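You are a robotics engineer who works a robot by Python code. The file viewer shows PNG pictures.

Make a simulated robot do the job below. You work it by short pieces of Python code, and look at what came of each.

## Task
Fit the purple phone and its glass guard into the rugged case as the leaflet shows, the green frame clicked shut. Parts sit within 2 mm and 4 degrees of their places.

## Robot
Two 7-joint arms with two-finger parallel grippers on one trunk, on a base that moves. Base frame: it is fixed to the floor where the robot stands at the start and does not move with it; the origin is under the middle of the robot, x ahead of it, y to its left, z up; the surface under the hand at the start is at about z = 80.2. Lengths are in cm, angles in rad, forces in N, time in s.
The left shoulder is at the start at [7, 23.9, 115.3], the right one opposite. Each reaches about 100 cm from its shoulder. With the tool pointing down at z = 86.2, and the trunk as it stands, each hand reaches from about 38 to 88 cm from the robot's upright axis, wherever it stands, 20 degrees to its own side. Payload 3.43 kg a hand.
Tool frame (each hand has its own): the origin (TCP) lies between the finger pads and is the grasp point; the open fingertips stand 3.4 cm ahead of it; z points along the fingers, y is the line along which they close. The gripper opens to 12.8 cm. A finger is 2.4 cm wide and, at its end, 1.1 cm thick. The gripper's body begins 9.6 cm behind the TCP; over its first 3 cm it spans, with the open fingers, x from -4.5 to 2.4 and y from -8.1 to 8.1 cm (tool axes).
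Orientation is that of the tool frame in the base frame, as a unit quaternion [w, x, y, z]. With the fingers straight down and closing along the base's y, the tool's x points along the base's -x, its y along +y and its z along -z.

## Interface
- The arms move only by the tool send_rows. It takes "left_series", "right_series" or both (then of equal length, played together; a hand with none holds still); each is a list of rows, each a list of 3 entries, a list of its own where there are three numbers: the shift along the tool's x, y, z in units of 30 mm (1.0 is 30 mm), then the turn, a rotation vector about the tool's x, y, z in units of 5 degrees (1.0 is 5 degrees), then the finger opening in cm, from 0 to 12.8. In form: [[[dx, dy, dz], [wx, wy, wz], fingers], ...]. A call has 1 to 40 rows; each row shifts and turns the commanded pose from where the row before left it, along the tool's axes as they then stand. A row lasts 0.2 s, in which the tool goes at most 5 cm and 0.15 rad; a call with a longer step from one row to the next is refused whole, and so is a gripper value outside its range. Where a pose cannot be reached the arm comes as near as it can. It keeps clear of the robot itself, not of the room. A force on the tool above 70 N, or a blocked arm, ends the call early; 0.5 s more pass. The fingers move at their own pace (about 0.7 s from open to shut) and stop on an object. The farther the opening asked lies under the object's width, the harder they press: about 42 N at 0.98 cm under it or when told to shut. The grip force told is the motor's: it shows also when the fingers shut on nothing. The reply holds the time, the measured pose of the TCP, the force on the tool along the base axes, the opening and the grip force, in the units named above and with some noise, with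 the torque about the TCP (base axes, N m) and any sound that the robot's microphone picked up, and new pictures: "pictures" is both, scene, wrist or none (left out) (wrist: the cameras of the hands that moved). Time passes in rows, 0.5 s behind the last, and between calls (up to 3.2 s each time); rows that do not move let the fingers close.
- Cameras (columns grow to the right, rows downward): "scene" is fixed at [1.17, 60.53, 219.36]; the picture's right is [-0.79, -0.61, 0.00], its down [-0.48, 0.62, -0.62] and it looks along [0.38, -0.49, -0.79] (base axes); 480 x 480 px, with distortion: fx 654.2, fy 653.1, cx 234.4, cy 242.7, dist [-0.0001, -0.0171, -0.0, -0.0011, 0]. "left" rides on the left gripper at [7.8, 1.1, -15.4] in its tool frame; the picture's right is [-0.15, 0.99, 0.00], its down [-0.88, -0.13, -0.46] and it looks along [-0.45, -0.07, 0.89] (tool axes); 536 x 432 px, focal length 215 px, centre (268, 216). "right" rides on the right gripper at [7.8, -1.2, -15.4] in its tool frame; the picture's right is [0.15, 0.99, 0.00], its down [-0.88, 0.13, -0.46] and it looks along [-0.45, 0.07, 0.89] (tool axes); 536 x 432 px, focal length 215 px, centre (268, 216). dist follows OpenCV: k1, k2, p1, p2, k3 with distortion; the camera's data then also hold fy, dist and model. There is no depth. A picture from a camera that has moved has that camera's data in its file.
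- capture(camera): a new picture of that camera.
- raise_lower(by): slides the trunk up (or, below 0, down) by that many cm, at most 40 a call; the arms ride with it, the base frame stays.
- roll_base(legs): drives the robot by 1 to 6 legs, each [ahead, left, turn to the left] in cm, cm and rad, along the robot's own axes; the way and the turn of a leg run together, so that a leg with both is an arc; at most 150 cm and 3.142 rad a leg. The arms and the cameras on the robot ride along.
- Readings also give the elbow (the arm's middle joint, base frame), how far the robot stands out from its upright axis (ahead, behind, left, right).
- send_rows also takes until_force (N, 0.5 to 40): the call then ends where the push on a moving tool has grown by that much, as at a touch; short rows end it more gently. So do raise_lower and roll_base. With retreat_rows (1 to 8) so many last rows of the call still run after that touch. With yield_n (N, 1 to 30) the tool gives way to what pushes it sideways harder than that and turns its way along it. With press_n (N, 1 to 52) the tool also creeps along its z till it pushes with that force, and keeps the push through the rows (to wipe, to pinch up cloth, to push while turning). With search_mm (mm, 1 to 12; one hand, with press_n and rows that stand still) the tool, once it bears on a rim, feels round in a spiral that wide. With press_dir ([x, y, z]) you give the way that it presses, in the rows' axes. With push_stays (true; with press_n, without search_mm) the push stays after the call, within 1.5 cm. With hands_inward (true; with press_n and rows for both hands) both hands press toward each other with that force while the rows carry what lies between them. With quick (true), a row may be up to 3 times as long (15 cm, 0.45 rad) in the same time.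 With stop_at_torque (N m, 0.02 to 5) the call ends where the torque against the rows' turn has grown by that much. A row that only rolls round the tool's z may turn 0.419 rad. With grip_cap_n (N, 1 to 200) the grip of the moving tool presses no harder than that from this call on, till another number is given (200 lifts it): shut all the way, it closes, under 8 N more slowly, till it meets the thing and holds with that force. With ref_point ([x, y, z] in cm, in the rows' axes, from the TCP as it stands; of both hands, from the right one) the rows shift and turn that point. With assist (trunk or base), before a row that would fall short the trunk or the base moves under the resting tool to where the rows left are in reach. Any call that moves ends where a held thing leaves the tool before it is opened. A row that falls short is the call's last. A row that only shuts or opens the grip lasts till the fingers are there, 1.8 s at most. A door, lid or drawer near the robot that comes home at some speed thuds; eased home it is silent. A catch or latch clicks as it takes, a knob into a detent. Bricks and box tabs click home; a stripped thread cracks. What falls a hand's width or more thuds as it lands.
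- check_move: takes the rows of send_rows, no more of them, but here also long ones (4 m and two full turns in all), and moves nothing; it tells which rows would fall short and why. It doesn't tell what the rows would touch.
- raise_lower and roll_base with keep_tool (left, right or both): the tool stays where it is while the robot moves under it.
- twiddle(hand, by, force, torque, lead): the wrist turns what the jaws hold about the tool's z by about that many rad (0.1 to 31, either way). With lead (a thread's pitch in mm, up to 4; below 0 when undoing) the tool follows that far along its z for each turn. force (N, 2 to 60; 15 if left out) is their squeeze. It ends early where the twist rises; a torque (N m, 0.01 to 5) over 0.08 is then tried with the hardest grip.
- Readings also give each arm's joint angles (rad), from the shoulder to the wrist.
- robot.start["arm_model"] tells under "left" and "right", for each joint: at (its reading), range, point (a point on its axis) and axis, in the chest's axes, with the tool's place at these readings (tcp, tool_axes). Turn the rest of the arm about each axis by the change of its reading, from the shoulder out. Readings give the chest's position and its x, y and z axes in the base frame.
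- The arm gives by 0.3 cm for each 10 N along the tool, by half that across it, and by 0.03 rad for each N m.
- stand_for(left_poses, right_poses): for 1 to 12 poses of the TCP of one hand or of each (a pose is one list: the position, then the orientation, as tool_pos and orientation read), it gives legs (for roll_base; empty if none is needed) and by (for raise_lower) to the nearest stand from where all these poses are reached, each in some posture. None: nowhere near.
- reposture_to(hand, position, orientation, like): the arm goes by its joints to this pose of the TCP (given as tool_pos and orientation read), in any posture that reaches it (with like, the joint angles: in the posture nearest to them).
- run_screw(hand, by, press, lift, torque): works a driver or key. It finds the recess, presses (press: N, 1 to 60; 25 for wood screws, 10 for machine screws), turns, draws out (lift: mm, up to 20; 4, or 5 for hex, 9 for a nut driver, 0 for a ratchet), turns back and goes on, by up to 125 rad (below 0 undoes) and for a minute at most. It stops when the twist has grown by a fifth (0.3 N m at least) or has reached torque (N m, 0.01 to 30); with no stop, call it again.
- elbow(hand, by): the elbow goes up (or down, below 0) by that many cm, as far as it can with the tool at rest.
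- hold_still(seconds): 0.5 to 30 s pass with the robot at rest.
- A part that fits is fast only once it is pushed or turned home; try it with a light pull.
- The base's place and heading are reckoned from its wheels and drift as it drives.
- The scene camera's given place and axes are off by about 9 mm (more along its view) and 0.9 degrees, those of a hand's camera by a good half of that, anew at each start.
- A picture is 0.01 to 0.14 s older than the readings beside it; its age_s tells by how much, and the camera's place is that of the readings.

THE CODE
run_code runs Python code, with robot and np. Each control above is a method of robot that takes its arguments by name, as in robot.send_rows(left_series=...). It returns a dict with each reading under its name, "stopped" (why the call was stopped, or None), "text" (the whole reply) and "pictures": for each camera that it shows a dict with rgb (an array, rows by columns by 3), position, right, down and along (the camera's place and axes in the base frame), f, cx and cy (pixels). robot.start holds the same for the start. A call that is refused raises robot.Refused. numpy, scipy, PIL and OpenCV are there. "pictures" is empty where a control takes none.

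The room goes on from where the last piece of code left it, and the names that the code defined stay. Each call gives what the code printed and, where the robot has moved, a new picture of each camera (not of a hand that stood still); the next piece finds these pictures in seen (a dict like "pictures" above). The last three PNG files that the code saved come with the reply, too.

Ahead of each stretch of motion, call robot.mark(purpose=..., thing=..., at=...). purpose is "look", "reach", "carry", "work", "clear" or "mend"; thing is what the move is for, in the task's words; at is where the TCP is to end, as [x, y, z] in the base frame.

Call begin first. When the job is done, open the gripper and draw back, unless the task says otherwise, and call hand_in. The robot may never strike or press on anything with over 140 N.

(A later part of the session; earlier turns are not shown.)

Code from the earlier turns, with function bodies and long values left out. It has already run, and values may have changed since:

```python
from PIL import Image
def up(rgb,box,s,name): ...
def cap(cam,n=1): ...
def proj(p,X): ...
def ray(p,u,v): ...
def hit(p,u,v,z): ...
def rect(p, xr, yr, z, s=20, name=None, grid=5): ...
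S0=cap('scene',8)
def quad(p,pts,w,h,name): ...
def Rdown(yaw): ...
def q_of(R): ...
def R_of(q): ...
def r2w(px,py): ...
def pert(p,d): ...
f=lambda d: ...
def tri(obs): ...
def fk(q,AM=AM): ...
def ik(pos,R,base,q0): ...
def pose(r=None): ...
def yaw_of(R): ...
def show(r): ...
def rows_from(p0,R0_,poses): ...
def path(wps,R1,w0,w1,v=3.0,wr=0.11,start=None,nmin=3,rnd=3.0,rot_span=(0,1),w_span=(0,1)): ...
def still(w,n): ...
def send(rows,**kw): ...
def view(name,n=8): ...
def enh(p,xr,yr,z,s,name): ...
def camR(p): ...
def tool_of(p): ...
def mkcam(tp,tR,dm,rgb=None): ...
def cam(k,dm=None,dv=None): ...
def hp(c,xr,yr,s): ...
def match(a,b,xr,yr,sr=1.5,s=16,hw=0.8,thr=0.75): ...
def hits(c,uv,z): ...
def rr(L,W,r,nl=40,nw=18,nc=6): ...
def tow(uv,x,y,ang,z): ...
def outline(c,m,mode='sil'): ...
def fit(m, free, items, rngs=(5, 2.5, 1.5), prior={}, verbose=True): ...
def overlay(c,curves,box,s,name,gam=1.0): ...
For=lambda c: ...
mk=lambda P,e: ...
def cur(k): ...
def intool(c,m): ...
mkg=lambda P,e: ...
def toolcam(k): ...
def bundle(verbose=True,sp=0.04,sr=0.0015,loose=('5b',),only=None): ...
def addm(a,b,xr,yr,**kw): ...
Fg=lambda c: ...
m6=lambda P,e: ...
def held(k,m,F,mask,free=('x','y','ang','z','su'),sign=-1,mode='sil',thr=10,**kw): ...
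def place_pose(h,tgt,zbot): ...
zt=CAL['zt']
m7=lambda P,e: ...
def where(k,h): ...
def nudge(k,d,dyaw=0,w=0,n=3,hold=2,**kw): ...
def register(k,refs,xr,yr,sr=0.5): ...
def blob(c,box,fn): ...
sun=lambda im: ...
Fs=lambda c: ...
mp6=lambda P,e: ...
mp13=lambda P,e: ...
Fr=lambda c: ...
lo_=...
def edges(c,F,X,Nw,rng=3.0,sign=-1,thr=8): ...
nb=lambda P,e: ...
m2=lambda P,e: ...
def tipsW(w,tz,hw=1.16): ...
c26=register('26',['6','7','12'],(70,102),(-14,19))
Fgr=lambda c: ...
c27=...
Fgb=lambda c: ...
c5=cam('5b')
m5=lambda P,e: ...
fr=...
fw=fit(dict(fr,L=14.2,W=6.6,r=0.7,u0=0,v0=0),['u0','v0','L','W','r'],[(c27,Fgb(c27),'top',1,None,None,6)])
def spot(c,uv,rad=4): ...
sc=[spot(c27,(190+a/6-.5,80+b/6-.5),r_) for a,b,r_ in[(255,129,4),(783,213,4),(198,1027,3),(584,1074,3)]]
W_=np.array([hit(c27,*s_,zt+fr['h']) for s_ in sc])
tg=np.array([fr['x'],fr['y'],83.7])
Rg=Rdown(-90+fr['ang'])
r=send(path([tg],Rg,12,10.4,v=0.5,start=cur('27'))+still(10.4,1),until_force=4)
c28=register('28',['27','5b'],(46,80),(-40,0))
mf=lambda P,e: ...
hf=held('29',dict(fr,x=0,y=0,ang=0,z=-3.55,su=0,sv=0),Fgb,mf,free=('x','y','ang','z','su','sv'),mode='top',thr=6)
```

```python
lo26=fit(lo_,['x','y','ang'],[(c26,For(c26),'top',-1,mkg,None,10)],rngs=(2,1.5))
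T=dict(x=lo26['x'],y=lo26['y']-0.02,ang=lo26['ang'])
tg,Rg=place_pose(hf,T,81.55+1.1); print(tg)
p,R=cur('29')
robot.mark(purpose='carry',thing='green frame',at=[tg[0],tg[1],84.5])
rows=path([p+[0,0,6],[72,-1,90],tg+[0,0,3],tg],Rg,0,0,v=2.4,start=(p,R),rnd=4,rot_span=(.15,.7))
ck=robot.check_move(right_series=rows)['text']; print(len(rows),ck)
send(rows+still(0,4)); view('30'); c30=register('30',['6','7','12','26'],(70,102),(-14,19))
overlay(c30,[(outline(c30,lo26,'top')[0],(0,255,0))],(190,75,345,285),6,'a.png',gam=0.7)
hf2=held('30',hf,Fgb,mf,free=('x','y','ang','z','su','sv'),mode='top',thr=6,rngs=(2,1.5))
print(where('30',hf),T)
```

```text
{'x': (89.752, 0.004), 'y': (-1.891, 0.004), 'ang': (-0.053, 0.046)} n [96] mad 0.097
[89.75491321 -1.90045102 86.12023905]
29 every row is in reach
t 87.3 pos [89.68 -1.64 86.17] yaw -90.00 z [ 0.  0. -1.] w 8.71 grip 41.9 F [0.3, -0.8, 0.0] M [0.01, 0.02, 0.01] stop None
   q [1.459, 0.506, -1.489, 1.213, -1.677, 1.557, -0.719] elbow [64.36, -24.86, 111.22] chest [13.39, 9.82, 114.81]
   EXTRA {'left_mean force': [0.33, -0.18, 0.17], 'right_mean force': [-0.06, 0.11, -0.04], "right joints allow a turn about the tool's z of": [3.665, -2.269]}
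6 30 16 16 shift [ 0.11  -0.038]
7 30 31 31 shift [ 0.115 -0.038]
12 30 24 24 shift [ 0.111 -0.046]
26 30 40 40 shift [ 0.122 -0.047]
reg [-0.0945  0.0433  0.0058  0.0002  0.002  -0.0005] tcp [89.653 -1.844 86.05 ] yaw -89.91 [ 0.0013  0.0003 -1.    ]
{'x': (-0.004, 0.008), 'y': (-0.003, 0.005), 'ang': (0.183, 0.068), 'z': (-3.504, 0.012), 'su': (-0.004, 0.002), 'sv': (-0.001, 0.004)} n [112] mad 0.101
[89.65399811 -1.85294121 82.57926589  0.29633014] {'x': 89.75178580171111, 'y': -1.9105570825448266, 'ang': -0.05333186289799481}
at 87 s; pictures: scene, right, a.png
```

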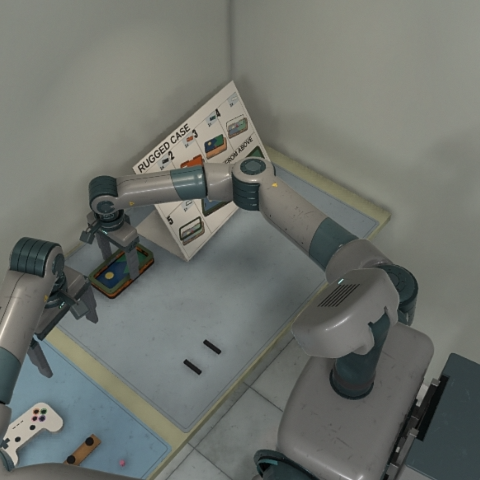

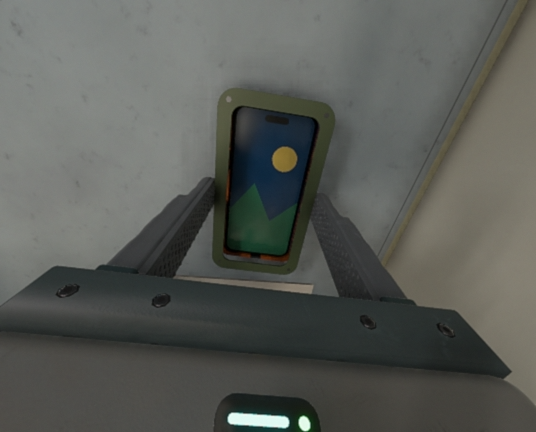

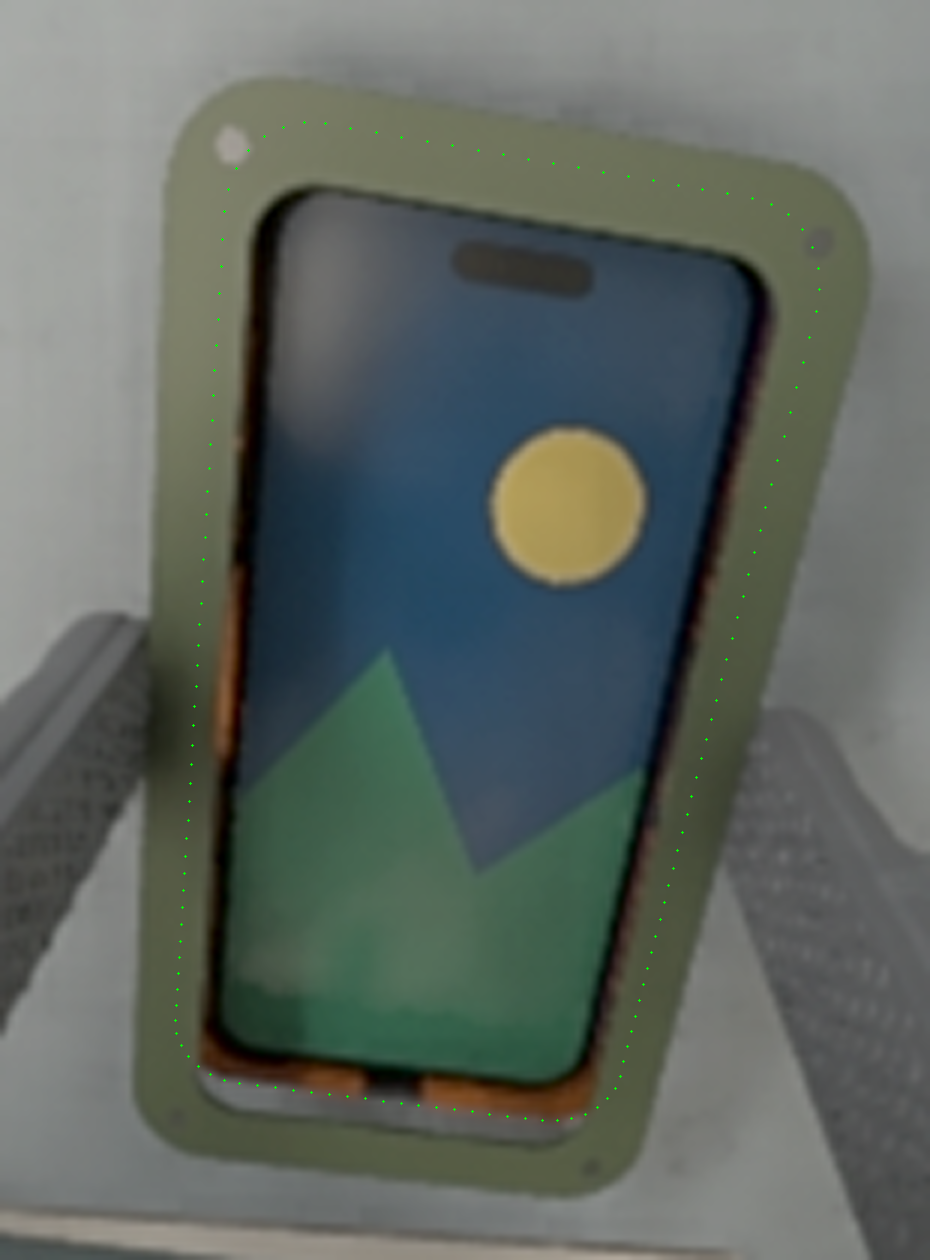

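```python
hf=hf2
nudge('30',[0.01,-0.02,-0.97],-0.08,n=5,hold=3,until_force=3)
view('31'); c31=register('31',['6','7','12','26'],(70,102),(-14,19)); print(where('31',hf),T)
```

```text
t 89.1 pos [89.7  -1.61 85.25] yaw -90.00 z [ 0.  0. -1.] w 8.71 grip 41.9 F [0.1, 0.6, 0.2] M [0.0, 0.0, -0.03] stop None
   q [1.447, 0.503, -1.492, 1.208, -1.684, 1.545, -0.721] elbow [64.57, -24.96, 110.24] chest [13.39, 9.82, 114.81]
   EXTRA {'left_mean force': [-0.28, 0.2, -0.3], 'right_mean force': [-0.01, 0.06, -0.06], "right joints allow a turn about the tool's z of": [3.665, -2.269]}
6 31 19 18 shift [-0.054 -0.104]
7 31 33 32 shift [-0.04  -0.097]
12 31 25 25 shift [-0.049 -0.111]
26 31 45 45 shift [-0.034 -0.104]
reg [ 0.0428  0.1028  0.0473  0.0002  0.0003 -0.0013] tcp [89.663 -1.748 85.167] yaw -89.92 [ 0.0022 -0.002  -1.    ]
[89.66703901 -1.7573188  81.66359492  0.26614097] {'x': 89.75178580171111, 'y': -1.9105570825448266, 'ang': -0.05333186289799481}
at 89 s; pictures: scene, right
```

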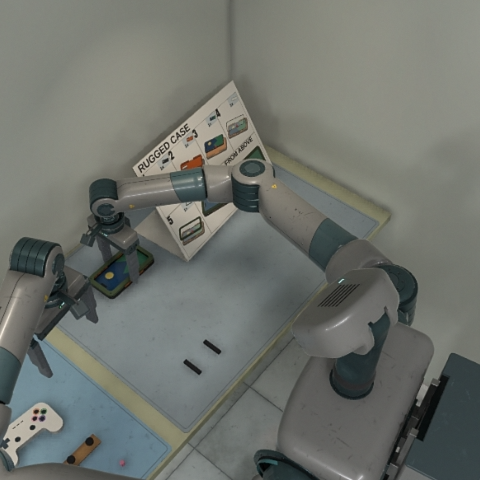

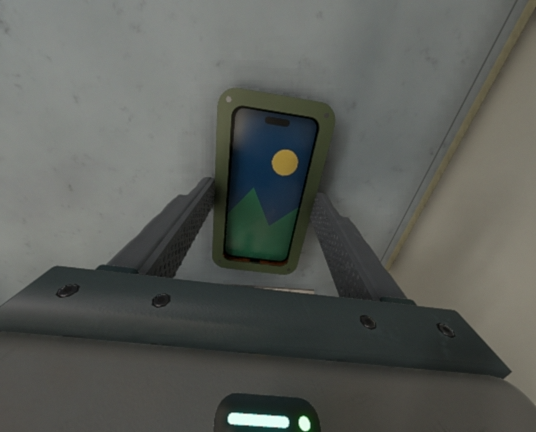

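```python
nudge('31',[0.09,-0.15,-0.03],-0.3,n=1,hold=3,until_force=3)
view('32'); c32=register('32',['6','7','12','26'],(70,102),(-14,19)); print(where('32',hf),T)
a=blob(c32,(268,145,304,180),sun); b=blob(c26,(268,143,304,180),sun); print(hit(c32,*a,81.43),hit(c26,*b,81.43))
```

```text
t 90.1 pos [89.68 -1.71 85.28] yaw -90.49 z [ 0.0014  0.0014 -1.    ] w 8.71 grip 42.0 F [0.0, -0.4, -0.1] M [-0.03, 0.02, 0.01] stop None
   q [1.447, 0.503, -1.492, 1.203, -1.684, 1.545, -0.717] elbow [64.57, -24.96, 110.24] chest [13.39, 9.82, 114.81]
   EXTRA {'left_mean force': [-0.17, -0.11, 0.27], 'right_mean force': [-0.05, 0.13, -0.04], "right joints allow a turn about the tool's z of": [3.665, -2.269]}
6 32 18 18 shift [0.056 0.084]
7 32 33 33 shift [0.038 0.087]
12 32 23 23 shift [0.046 0.084]
26 32 46 46 shift [0.038 0.086]
reg [-0.029  -0.0833 -0.0436 -0.0002  0.0012  0.0011] tcp [89.773 -1.896 85.124] yaw -90.43 [-0.    -0.001 -1.   ]
[89.76910639 -1.90258461 81.62066669 -0.24487259] {'x': 89.75178580171111, 'y': -1.9105570825448266, 'ang': -0.05333186289799481}
[90.94759211  1.57789826 81.43      ] [90.95510062  1.57391078 81.43      ]
at 90 s; pictures: scene
```

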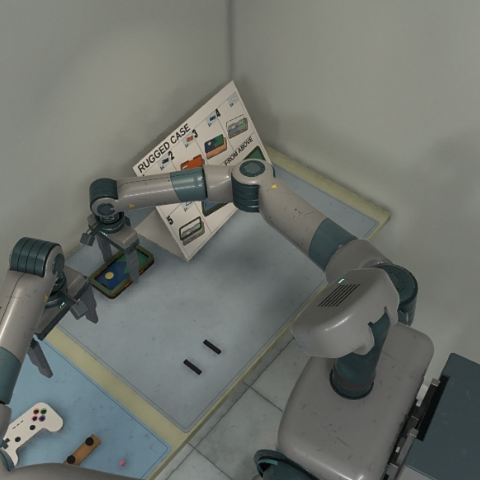

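```python
nudge('32',[0,-0.02,-0.75],0.05,n=9,hold=0,until_force=5)
view('33'); c33=register('33',['6','7','12','26'],(70,102),(-14,19))
hf3=held('33',hf,Fgb,mf,free=('x','y','ang','z','su','sv'),mode='top',thr=6,rngs=(2,1.5)); print(where('33',hf3),T)
a=blob(c33,(268,145,304,180),sun); print(hit(c33,*a,81.43))
overlay(c33,[],(190,75,345,285),6,'a.png',gam=0.7)
```

```text
t 92.4 pos [89.67 -1.68 84.93] yaw -90.33 z [ 0.0056 -0.0057 -1.    ] w 8.71 grip 42.1 F [-0.6, -0.6, -0.6] M [-0.01, -0.03, 0.01] stop stopped in row 9 (right hand): the force on the tool changed by as much as was asked; the commanded pose now lies on the row's line, as far along as the tool got
   q [1.443, 0.504, -1.496, 1.21, -1.693, 1.539, -0.712] elbow [64.28, -24.58, 110.3] chest [13.38, 9.83, 114.81]
   EXTRA {"right joints allow a turn about the tool's z of": [3.665, -2.269], 'stopped in row 9 (right hand)': "the force on the tool changed by as much as was asked; the commanded pose now lies on the row's line, as far along as the tool got"}
6 33 18 18 shift [ 0.063 -0.073]
7 33 34 33 shift [ 0.043 -0.076]
12 33 26 26 shift [ 0.057 -0.076]
26 33 44 44 shift [ 0.044 -0.071]
reg [-0.0534  0.066  -0.0304  0.0014 -0.0006  0.001 ] tcp [89.693 -1.896 84.774] yaw -90.38 [ 0.0061 -0.006  -1.    ]
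{'x': (0.003, 0.008), 'y': (-0.008, 0.005), 'ang': (0.193, 0.055), 'z': (-3.453, 0.016), 'su': (0.001, 0.002), 'sv': (0.002, 0.005)} n [112] mad 0.144
[89.71749662 -1.92408269 81.32130259 -0.18255861] {'x': 89.75178580171111, 'y': -1.9105570825448266, 'ang': -0.05333186289799481}
[90.93566207  1.5912937  81.43      ]
at 92 s; pictures: scene, right, a.png
```

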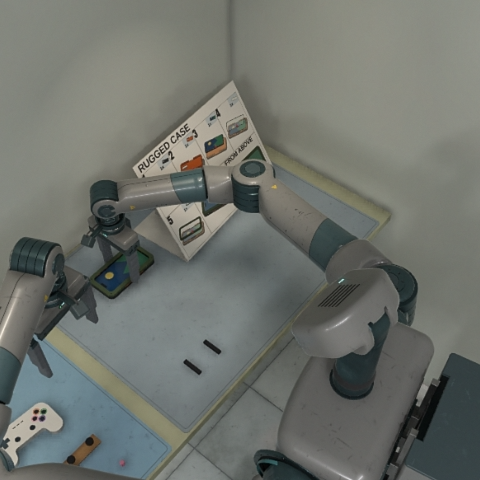

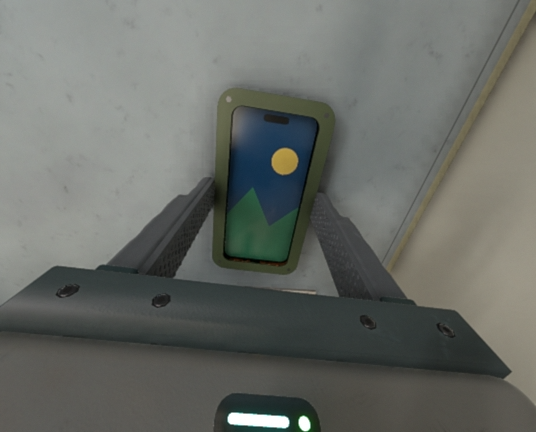

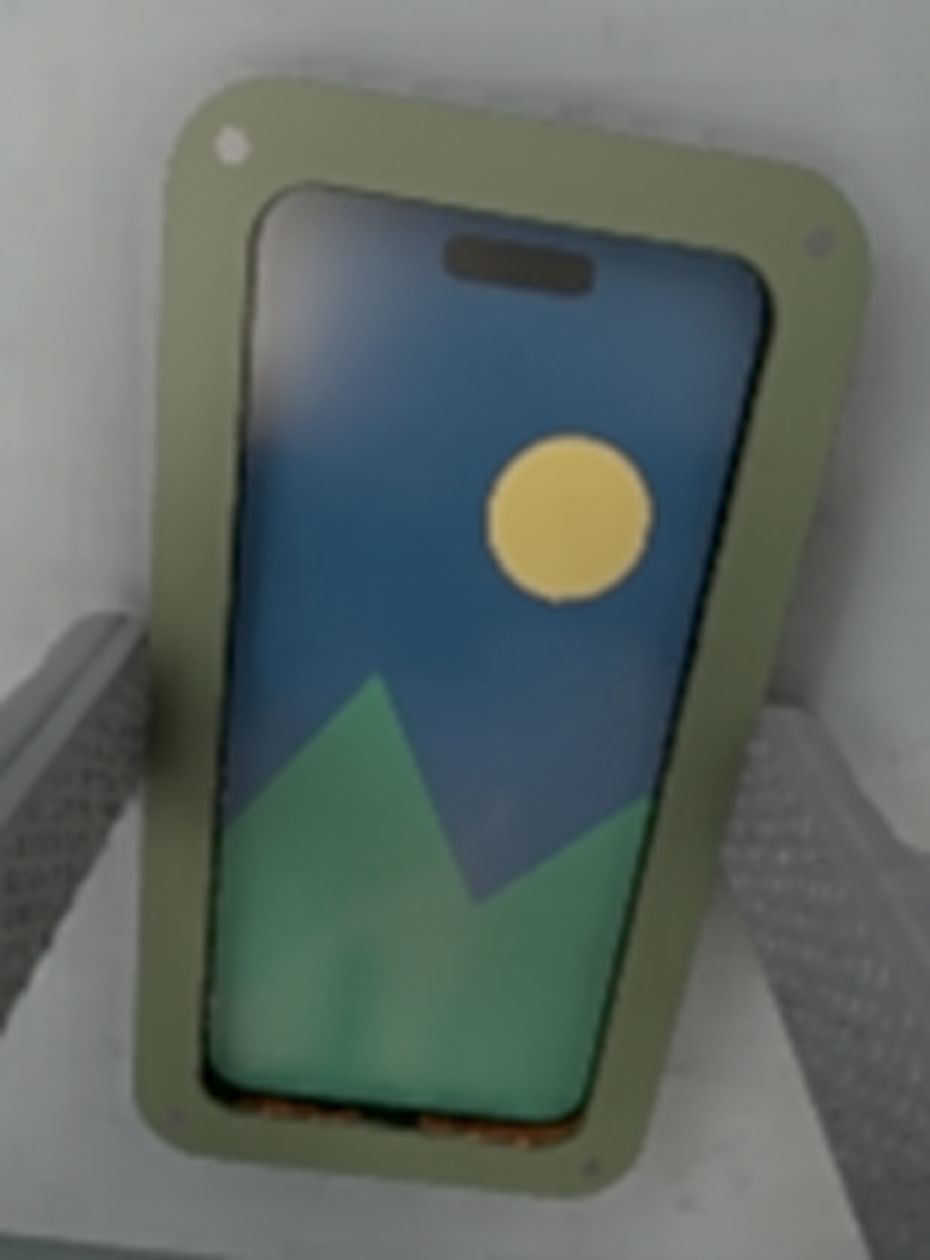

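```python
robot.mark(purpose='work',thing='green frame',at=[89.74,-1.9,84.5])
r=nudge('33',[0,0,-1.3],0,n=9,hold=2,until_force=38); print(r['text'])
view('34'); c34=register('34',['6','7','12','26'],(70,102),(-14,19))
hf3=held('34',hf,Fgb,mf,free=('x','y','ang','z','su','sv'),mode='top',thr=6,rngs=(3,2,1.5)); print(where('34',hf3),T)
a=blob(c34,(268,145,304,180),sun); print(hit(c34,*a,81.43))
overlay(c34,[],(190,75,345,285),6,'a.png',gam=0.7)
```

```text
t 94.7 pos [89.73 -1.81 84.64] yaw -90.49 z [ 0.0014  0.0042 -1.    ] w 8.71 grip 42.0 F [1.8, -1.2, 18.0] M [0.15, 0.28, 0.05] stop None
   q [1.435, 0.503, -1.492, 1.194, -1.688, 1.532, -0.726] elbow [64.44, -24.5, 109.9] chest [13.33, 9.71, 114.82]
   EXTRA {'left_mean force': [0.16, 0.08, 0.11], 'right_mean force': [2.9, -1.1, 16.61], "right joints allow a turn about the tool's z of": [3.665, -2.269], 'heard': 'snap'}
clock: 94.7
left_tool_pos: [68.12, 29.09, 109.89]
left_orientation: [-0.001, -0.076, 0.997, 0.0]
left_ft_force: [-0.1, -0.2, 0.6]
left_mean force: [0.16, 0.08, 0.11]
left_moment: [0.0, 0.03, -0.04]
left_width: 12.8
left_finger_force: 0.0
left_joint angles: [1.796, 0.487, -1.379, 1.728, -1.321, 1.829, -1.848]
left_elbow: [51.5, 57.25, 124.24]
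right_tool_pos: [89.73, -1.81, 84.64]
right_orientation: [-0.001, 0.71, 0.704, 0.002]
right_ft_force: [1.8, -1.2, 18.0]
right_mean force: [2.9, -1.1, 16.61]
right_moment: [0.15, 0.28, 0.05]
right_width: 8.71
right_finger_force: 42.0
right_joint angles: [1.435, 0.503, -1.492, 1.194, -1.688, 1.532, -0.726]
right_elbow: [64.44, -24.5, 109.9]
right joints allow a turn about the tool's z of: [3.665, -2.269]
trunk travel left (down, up): [-62.9, 31.1]
robot x, y, heading: [12.41, 9.73, 0.148]
stands out: [81.0, 29.9, 48.5, 49.4]
chest position: [13.33, 9.71, 114.82]
chest axes: [[0.9889, 0.1483, -0.0033], [-0.1483, 0.9889, -0.0001], [0.0032, 0.0006, 1.0]]
heard: snap
6 34 21 21 shift [ 0.069 -0.053]
7 34 33 32 shift [ 0.045 -0.061]
12 34 25 25 shift [ 0.055 -0.057]
26 34 46 46 shift [ 0.042 -0.055]
reg [-0.0515  0.0518 -0.0624  0.0001  0.0004  0.0003] tcp [89.715 -1.954 84.484] yaw -90.40 [ 0.0018  0.0022 -1.    ]
{'x': (0.007, 0.008), 'y': (-0.007, 0.005), 'ang': (0.181, 0.056), 'z': (-3.447, 0.017), 'su': (0.003, 0.002), 'sv': (-0.001, 0.005)} n [112] mad 0.141
[89.72864744 -1.95368784 81.03629539 -0.2203408 ] {'x': 89.75178580171111, 'y': -1.9105570825448266, 'ang': -0.05333186289799481}
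[90.92108481  1.58580693 81.43      ]
at 95 s; pictures: scene, a.png
```

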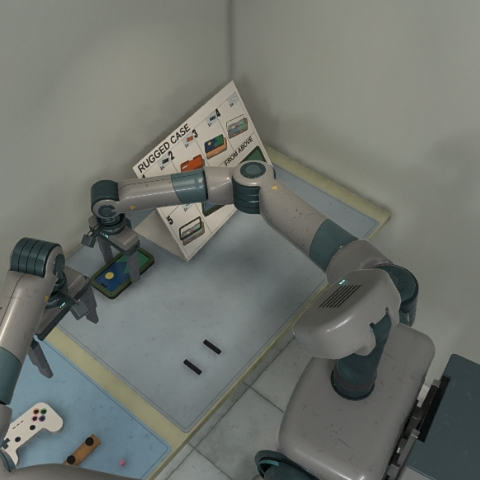

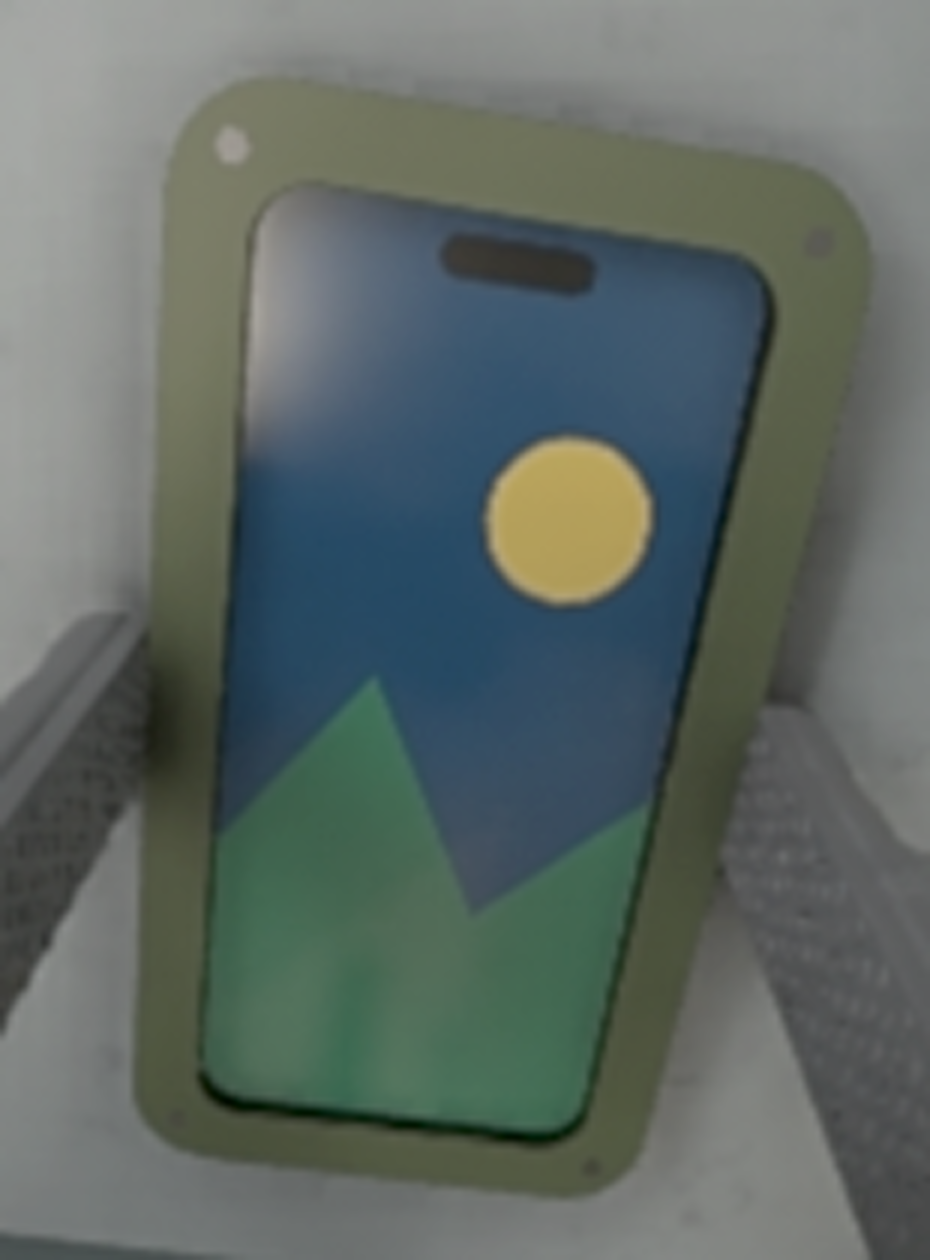

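```python
robot.mark(purpose='work',thing='green frame',at=[89.72,-1.95,85.1])
S34=cap('scene',10); L34=cap('left',10)
r=nudge('34',[0,0,1.65],0,n=6,hold=4)
view('35'); c35=register('35',['6','7','12','26'],(70,102),(-14,19))
print(blob(c34,(268,145,304,180),sun),blob(c35,(268,145,304,180),sun))
S35=cap('scene',10); L35=cap('left',10)
overlay(c35,[],(190,75,345,285),6,'a.png',gam=0.7)
gm=lambda a:(255*(a/255.)**0.6).astype(np.uint8)
Image.fromarray(gm(np.hstack([S34['rgb'][240:305,85:160],S35['rgb'][240:305,85:160]]))).resize((1350,585),Image.BICUBIC).save('b.png')
Image.fromarray(gm(np.hstack([L34['rgb'][205:275,75:185],L35['rgb'][205:275,75:185]]))).resize((1320,420),Image.BICUBIC).save('c.png')
```

```text
t 96.8 pos [89.6  -1.87 85.07] yaw -90.32 z [ 0.0028 -0.0028 -1.    ] w 8.71 grip 42.1 F [0.2, -0.3, -2.3] M [0.02, -0.01, -0.02] stop None
   q [1.445, 0.508, -1.494, 1.213, -1.688, 1.545, -0.712] elbow [64.3, -25.24, 110.29] chest [13.43, 9.73, 114.78]
   EXTRA {'left_mean force': [0.06, 0.0, 0.35], 'right_mean force': [-0.07, 0.07, -2.53], "right joints allow a turn about the tool's z of": [3.665, -2.269]}
6 35 18 18 shift [-0.061  0.083]
7 35 33 31 shift [-0.095  0.071]
12 35 24 24 shift [-0.082  0.074]
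26 35 43 43 shift [-0.097  0.072]
reg [ 0.0797 -0.0837 -0.0756  0.0007  0.0001  0.0001] tcp [89.651 -2.002 85.015] yaw -90.39 [ 0.0034 -0.0039 -1.    ]
(np.float64(284.2813778915808), np.float64(161.2533210776268)) (np.float64(284.267457871615), np.float64(161.2449019736411))
at 97 s; pictures: scene, right, a.png, b.png, c.png
```

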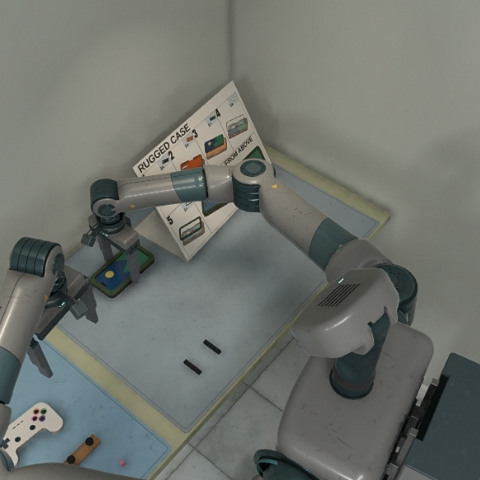

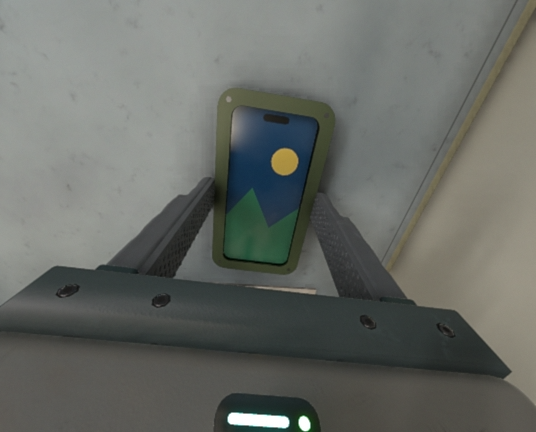

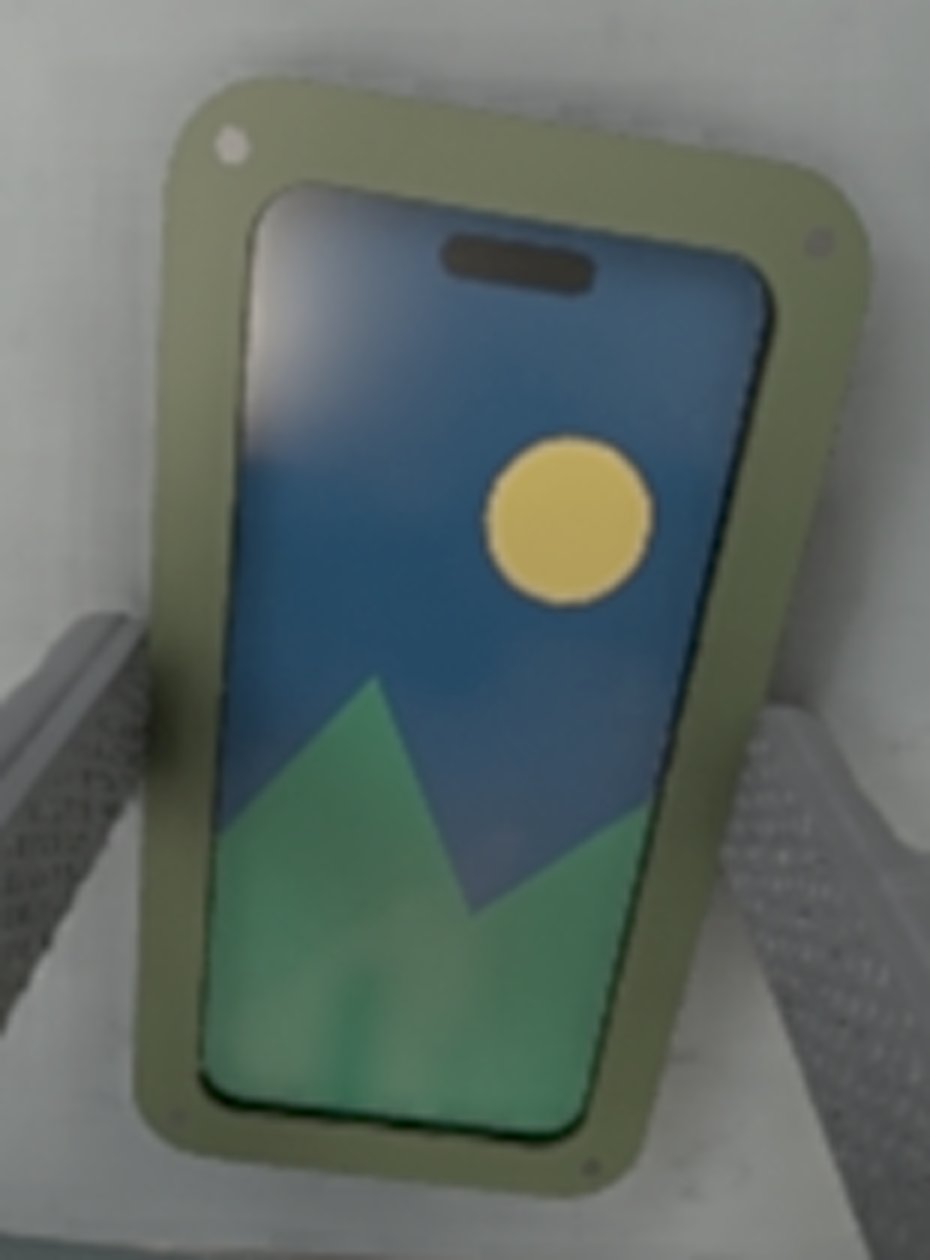

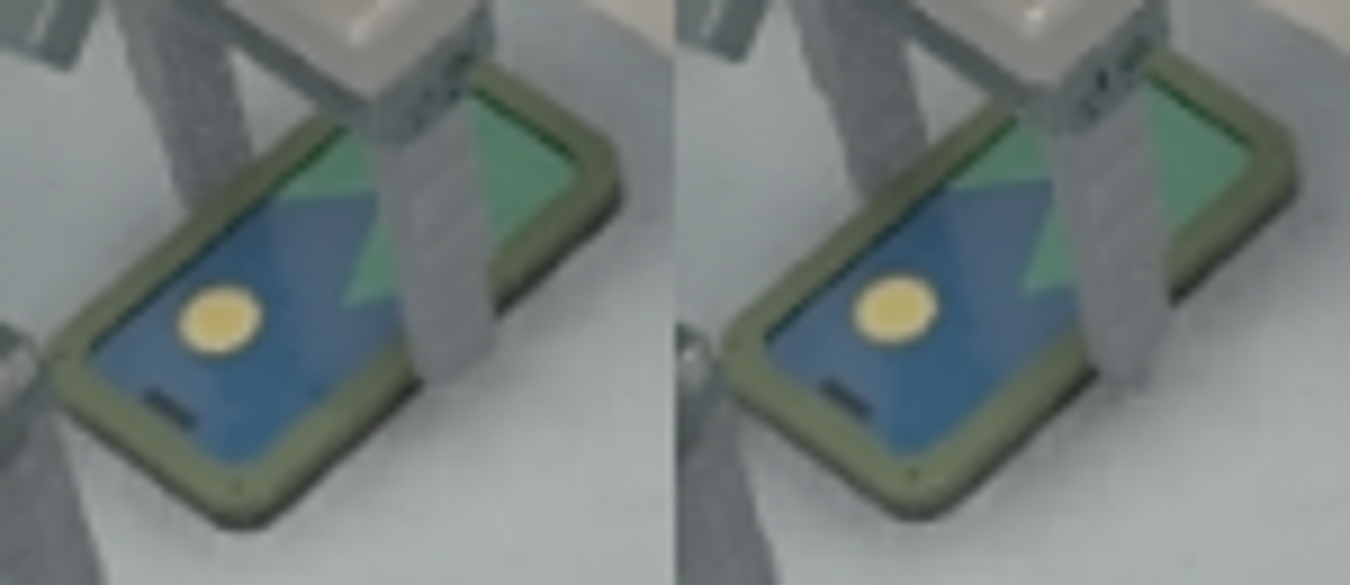

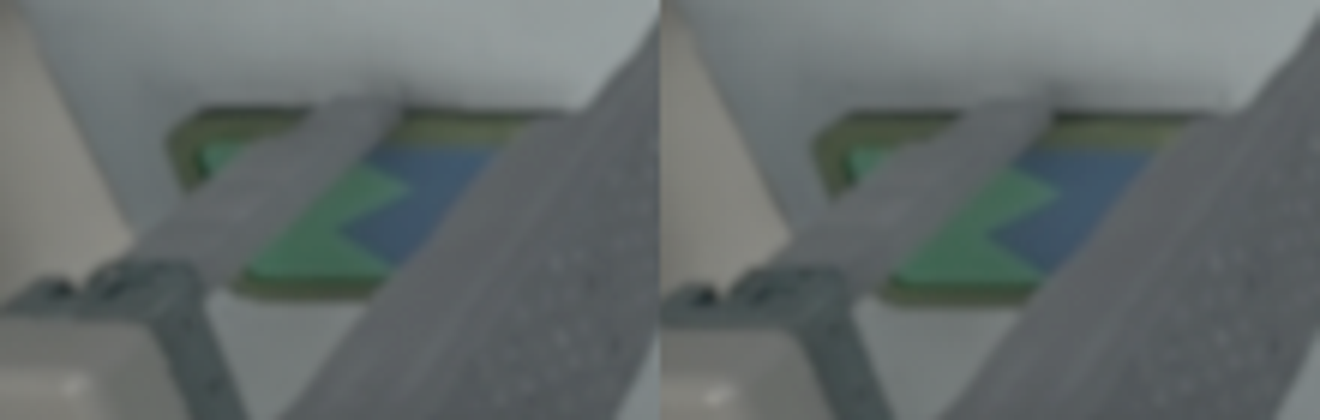

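```python
robot.mark(purpose='carry',thing='rugged case',at=[89.68,-1.97,84.5])
r=nudge('35',[0,0,-0.68],0,n=5,hold=1,until_force=3.5)
view('36'); c36=register('36',['6','7','12','26'],(70,102),(-14,19))
if c36['tp'][2]<84.58:
    p,R=cur('36'); end=np.array([73,-2,94.])
    robot.mark(purpose='clear',thing='rugged case',at=end.tolist())
    send(still(9.6,1)+still(12.8,1))
    send(path([p+[0,0,7],end],Rdown(-90),12.8,12.8,v=2.2,start=(p,R),rnd=4)+still(12.8,1))
    view('37',12); c37=register('37',['6','7','13'],(50,102),(-14,19))
    overlay(c37,[],(335,110,475,260),7,'a.png',gam=0.6)
    S37=cap('scene',10); Image.fromarray(gm(S37['rgb'][238:305,85:162])).resize((1001,871),Image.BICUBIC).save('b.png')
    Image.fromarray(np.hstack([S0['rgb'],S37['rgb']])).resize((1440,720),Image.BICUBIC).save('c.png')
```

```text
t 98.2 pos [89.65 -1.87 84.56] yaw -90.40 z [ 0.0028  0.0028 -1.    ] w 8.71 grip 42.2 F [-0.6, -2.5, 1.5] M [0.15, 0.07, 0.04] stop None
   q [1.436, 0.504, -1.492, 1.201, -1.688, 1.536, -0.721] elbow [64.12, -24.91, 109.85] chest [13.34, 9.76, 114.97]
   EXTRA {"right joints allow a turn about the tool's z of": [3.665, -2.269]}
6 36 20 20 shift [0.07  0.044]
7 36 33 33 shift [0.033 0.034]
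12 36 25 25 shift [0.047 0.038]
26 36 46 46 shift [0.029 0.03 ]
reg [-0.0413 -0.0383 -0.0964 -0.0006  0.0008  0.0002] tcp [89.684 -1.971 84.488] yaw -90.34 [ 0.0008  0.0016 -1.    ]
t 99.2 pos [89.71 -1.58 84.34] yaw -90.32 z [ 0.0042 -0.0043 -1.    ] w 12.81 grip 0.0 F [-0.1, 0.5, -0.1] M [0.0, -0.03, -0.01] stop None
   q [1.436, 0.503, -1.496, 1.206, -1.691, 1.536, -0.716] elbow [64.52, -24.76, 109.85] chest [13.38, 9.79, 114.96]
   EXTRA {'left_mean force': [0.11, 0.12, -0.04], 'right_mean force': [-0.59, -0.46, 0.51], "right joints allow a turn about the tool's z of": [3.665, -2.269]}
t 102.9 pos [73.03 -1.81 94.17] yaw -89.84 z [ 0.     -0.0085 -1.    ] w 12.81 grip 0.1 F [-0.2, -0.8, -0.5] M [-0.02, 0.03, 0.01] stop None
   q [1.527, 0.716, -1.424, 1.895, -1.571, 1.698, -0.248] elbow [61.29, -33.01, 113.92] chest [13.33, 9.77, 114.96]
   EXTRA {"right joints allow a turn about the tool's z of": [3.142, -2.618]}
6 37 56 55 shift [0.137 0.091]
7 37 52 52 shift [0.128 0.072]
13 37 40 40 shift [0.122 0.082]
reg [-0.0601 -0.0834 -0.1208 -0.0016  0.0003  0.0026] tcp [73.12  -1.947 93.983] yaw -89.87 [ 0.0005 -0.0083 -1.    ]
at 103 s; pictures: scene, right, a.png, b.png, c.png
```

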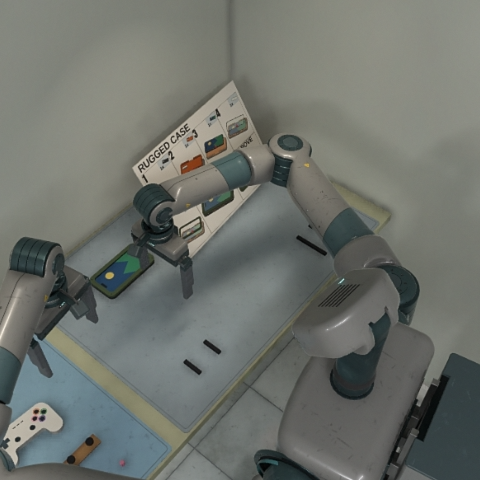

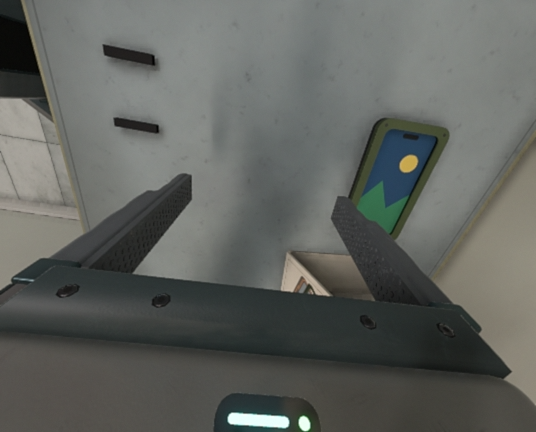

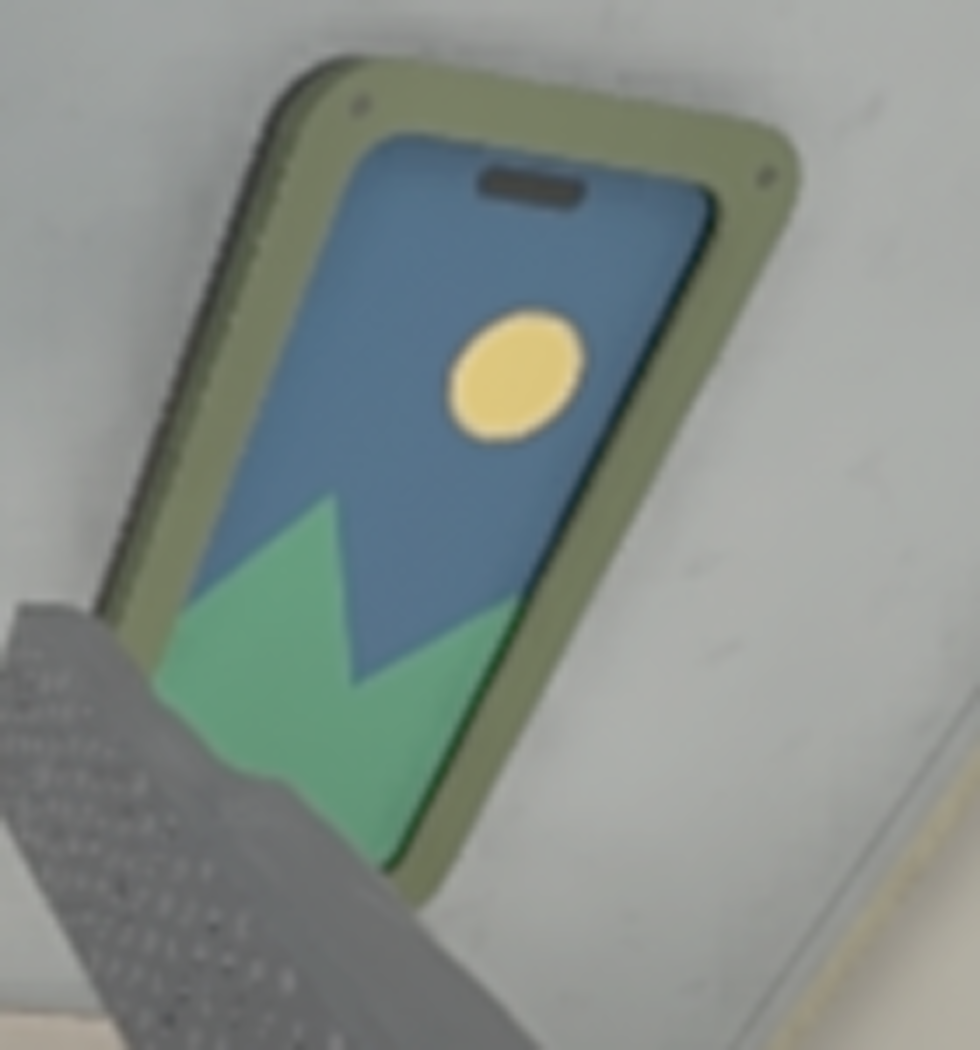

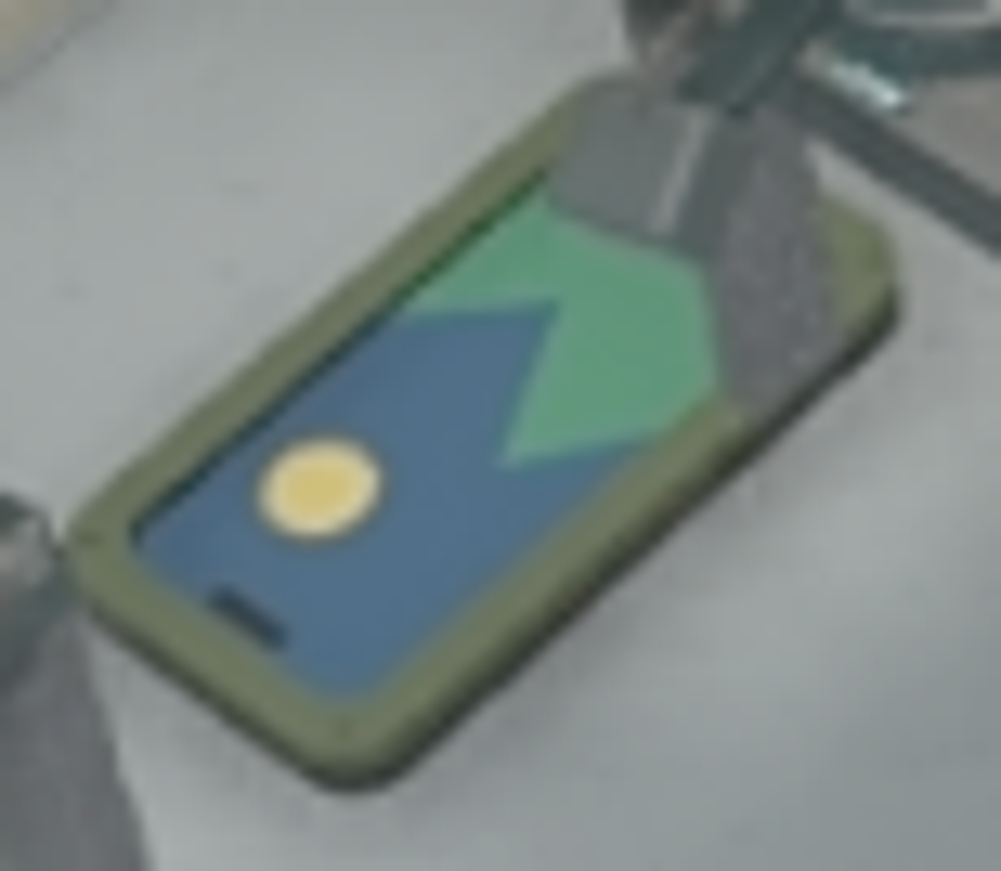

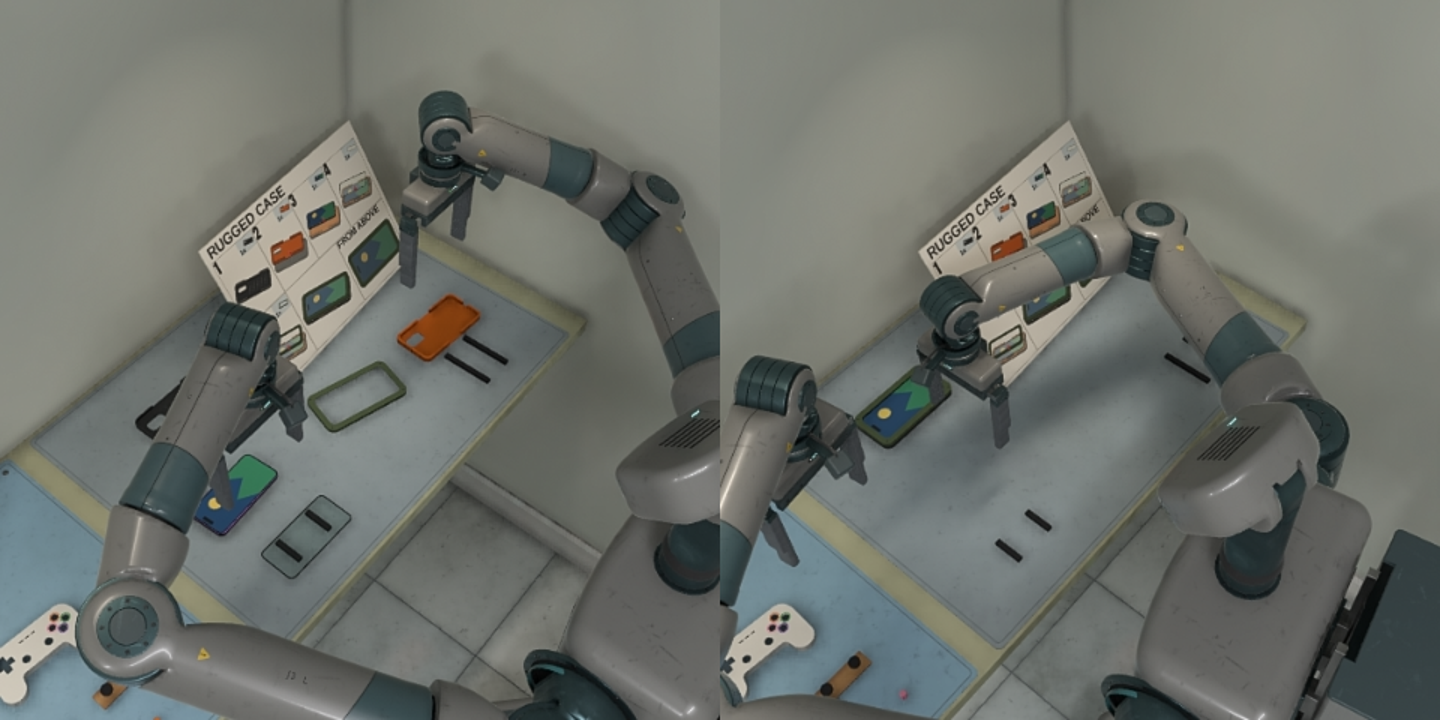

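Request:
hand_in()

```text
Handed in.
```

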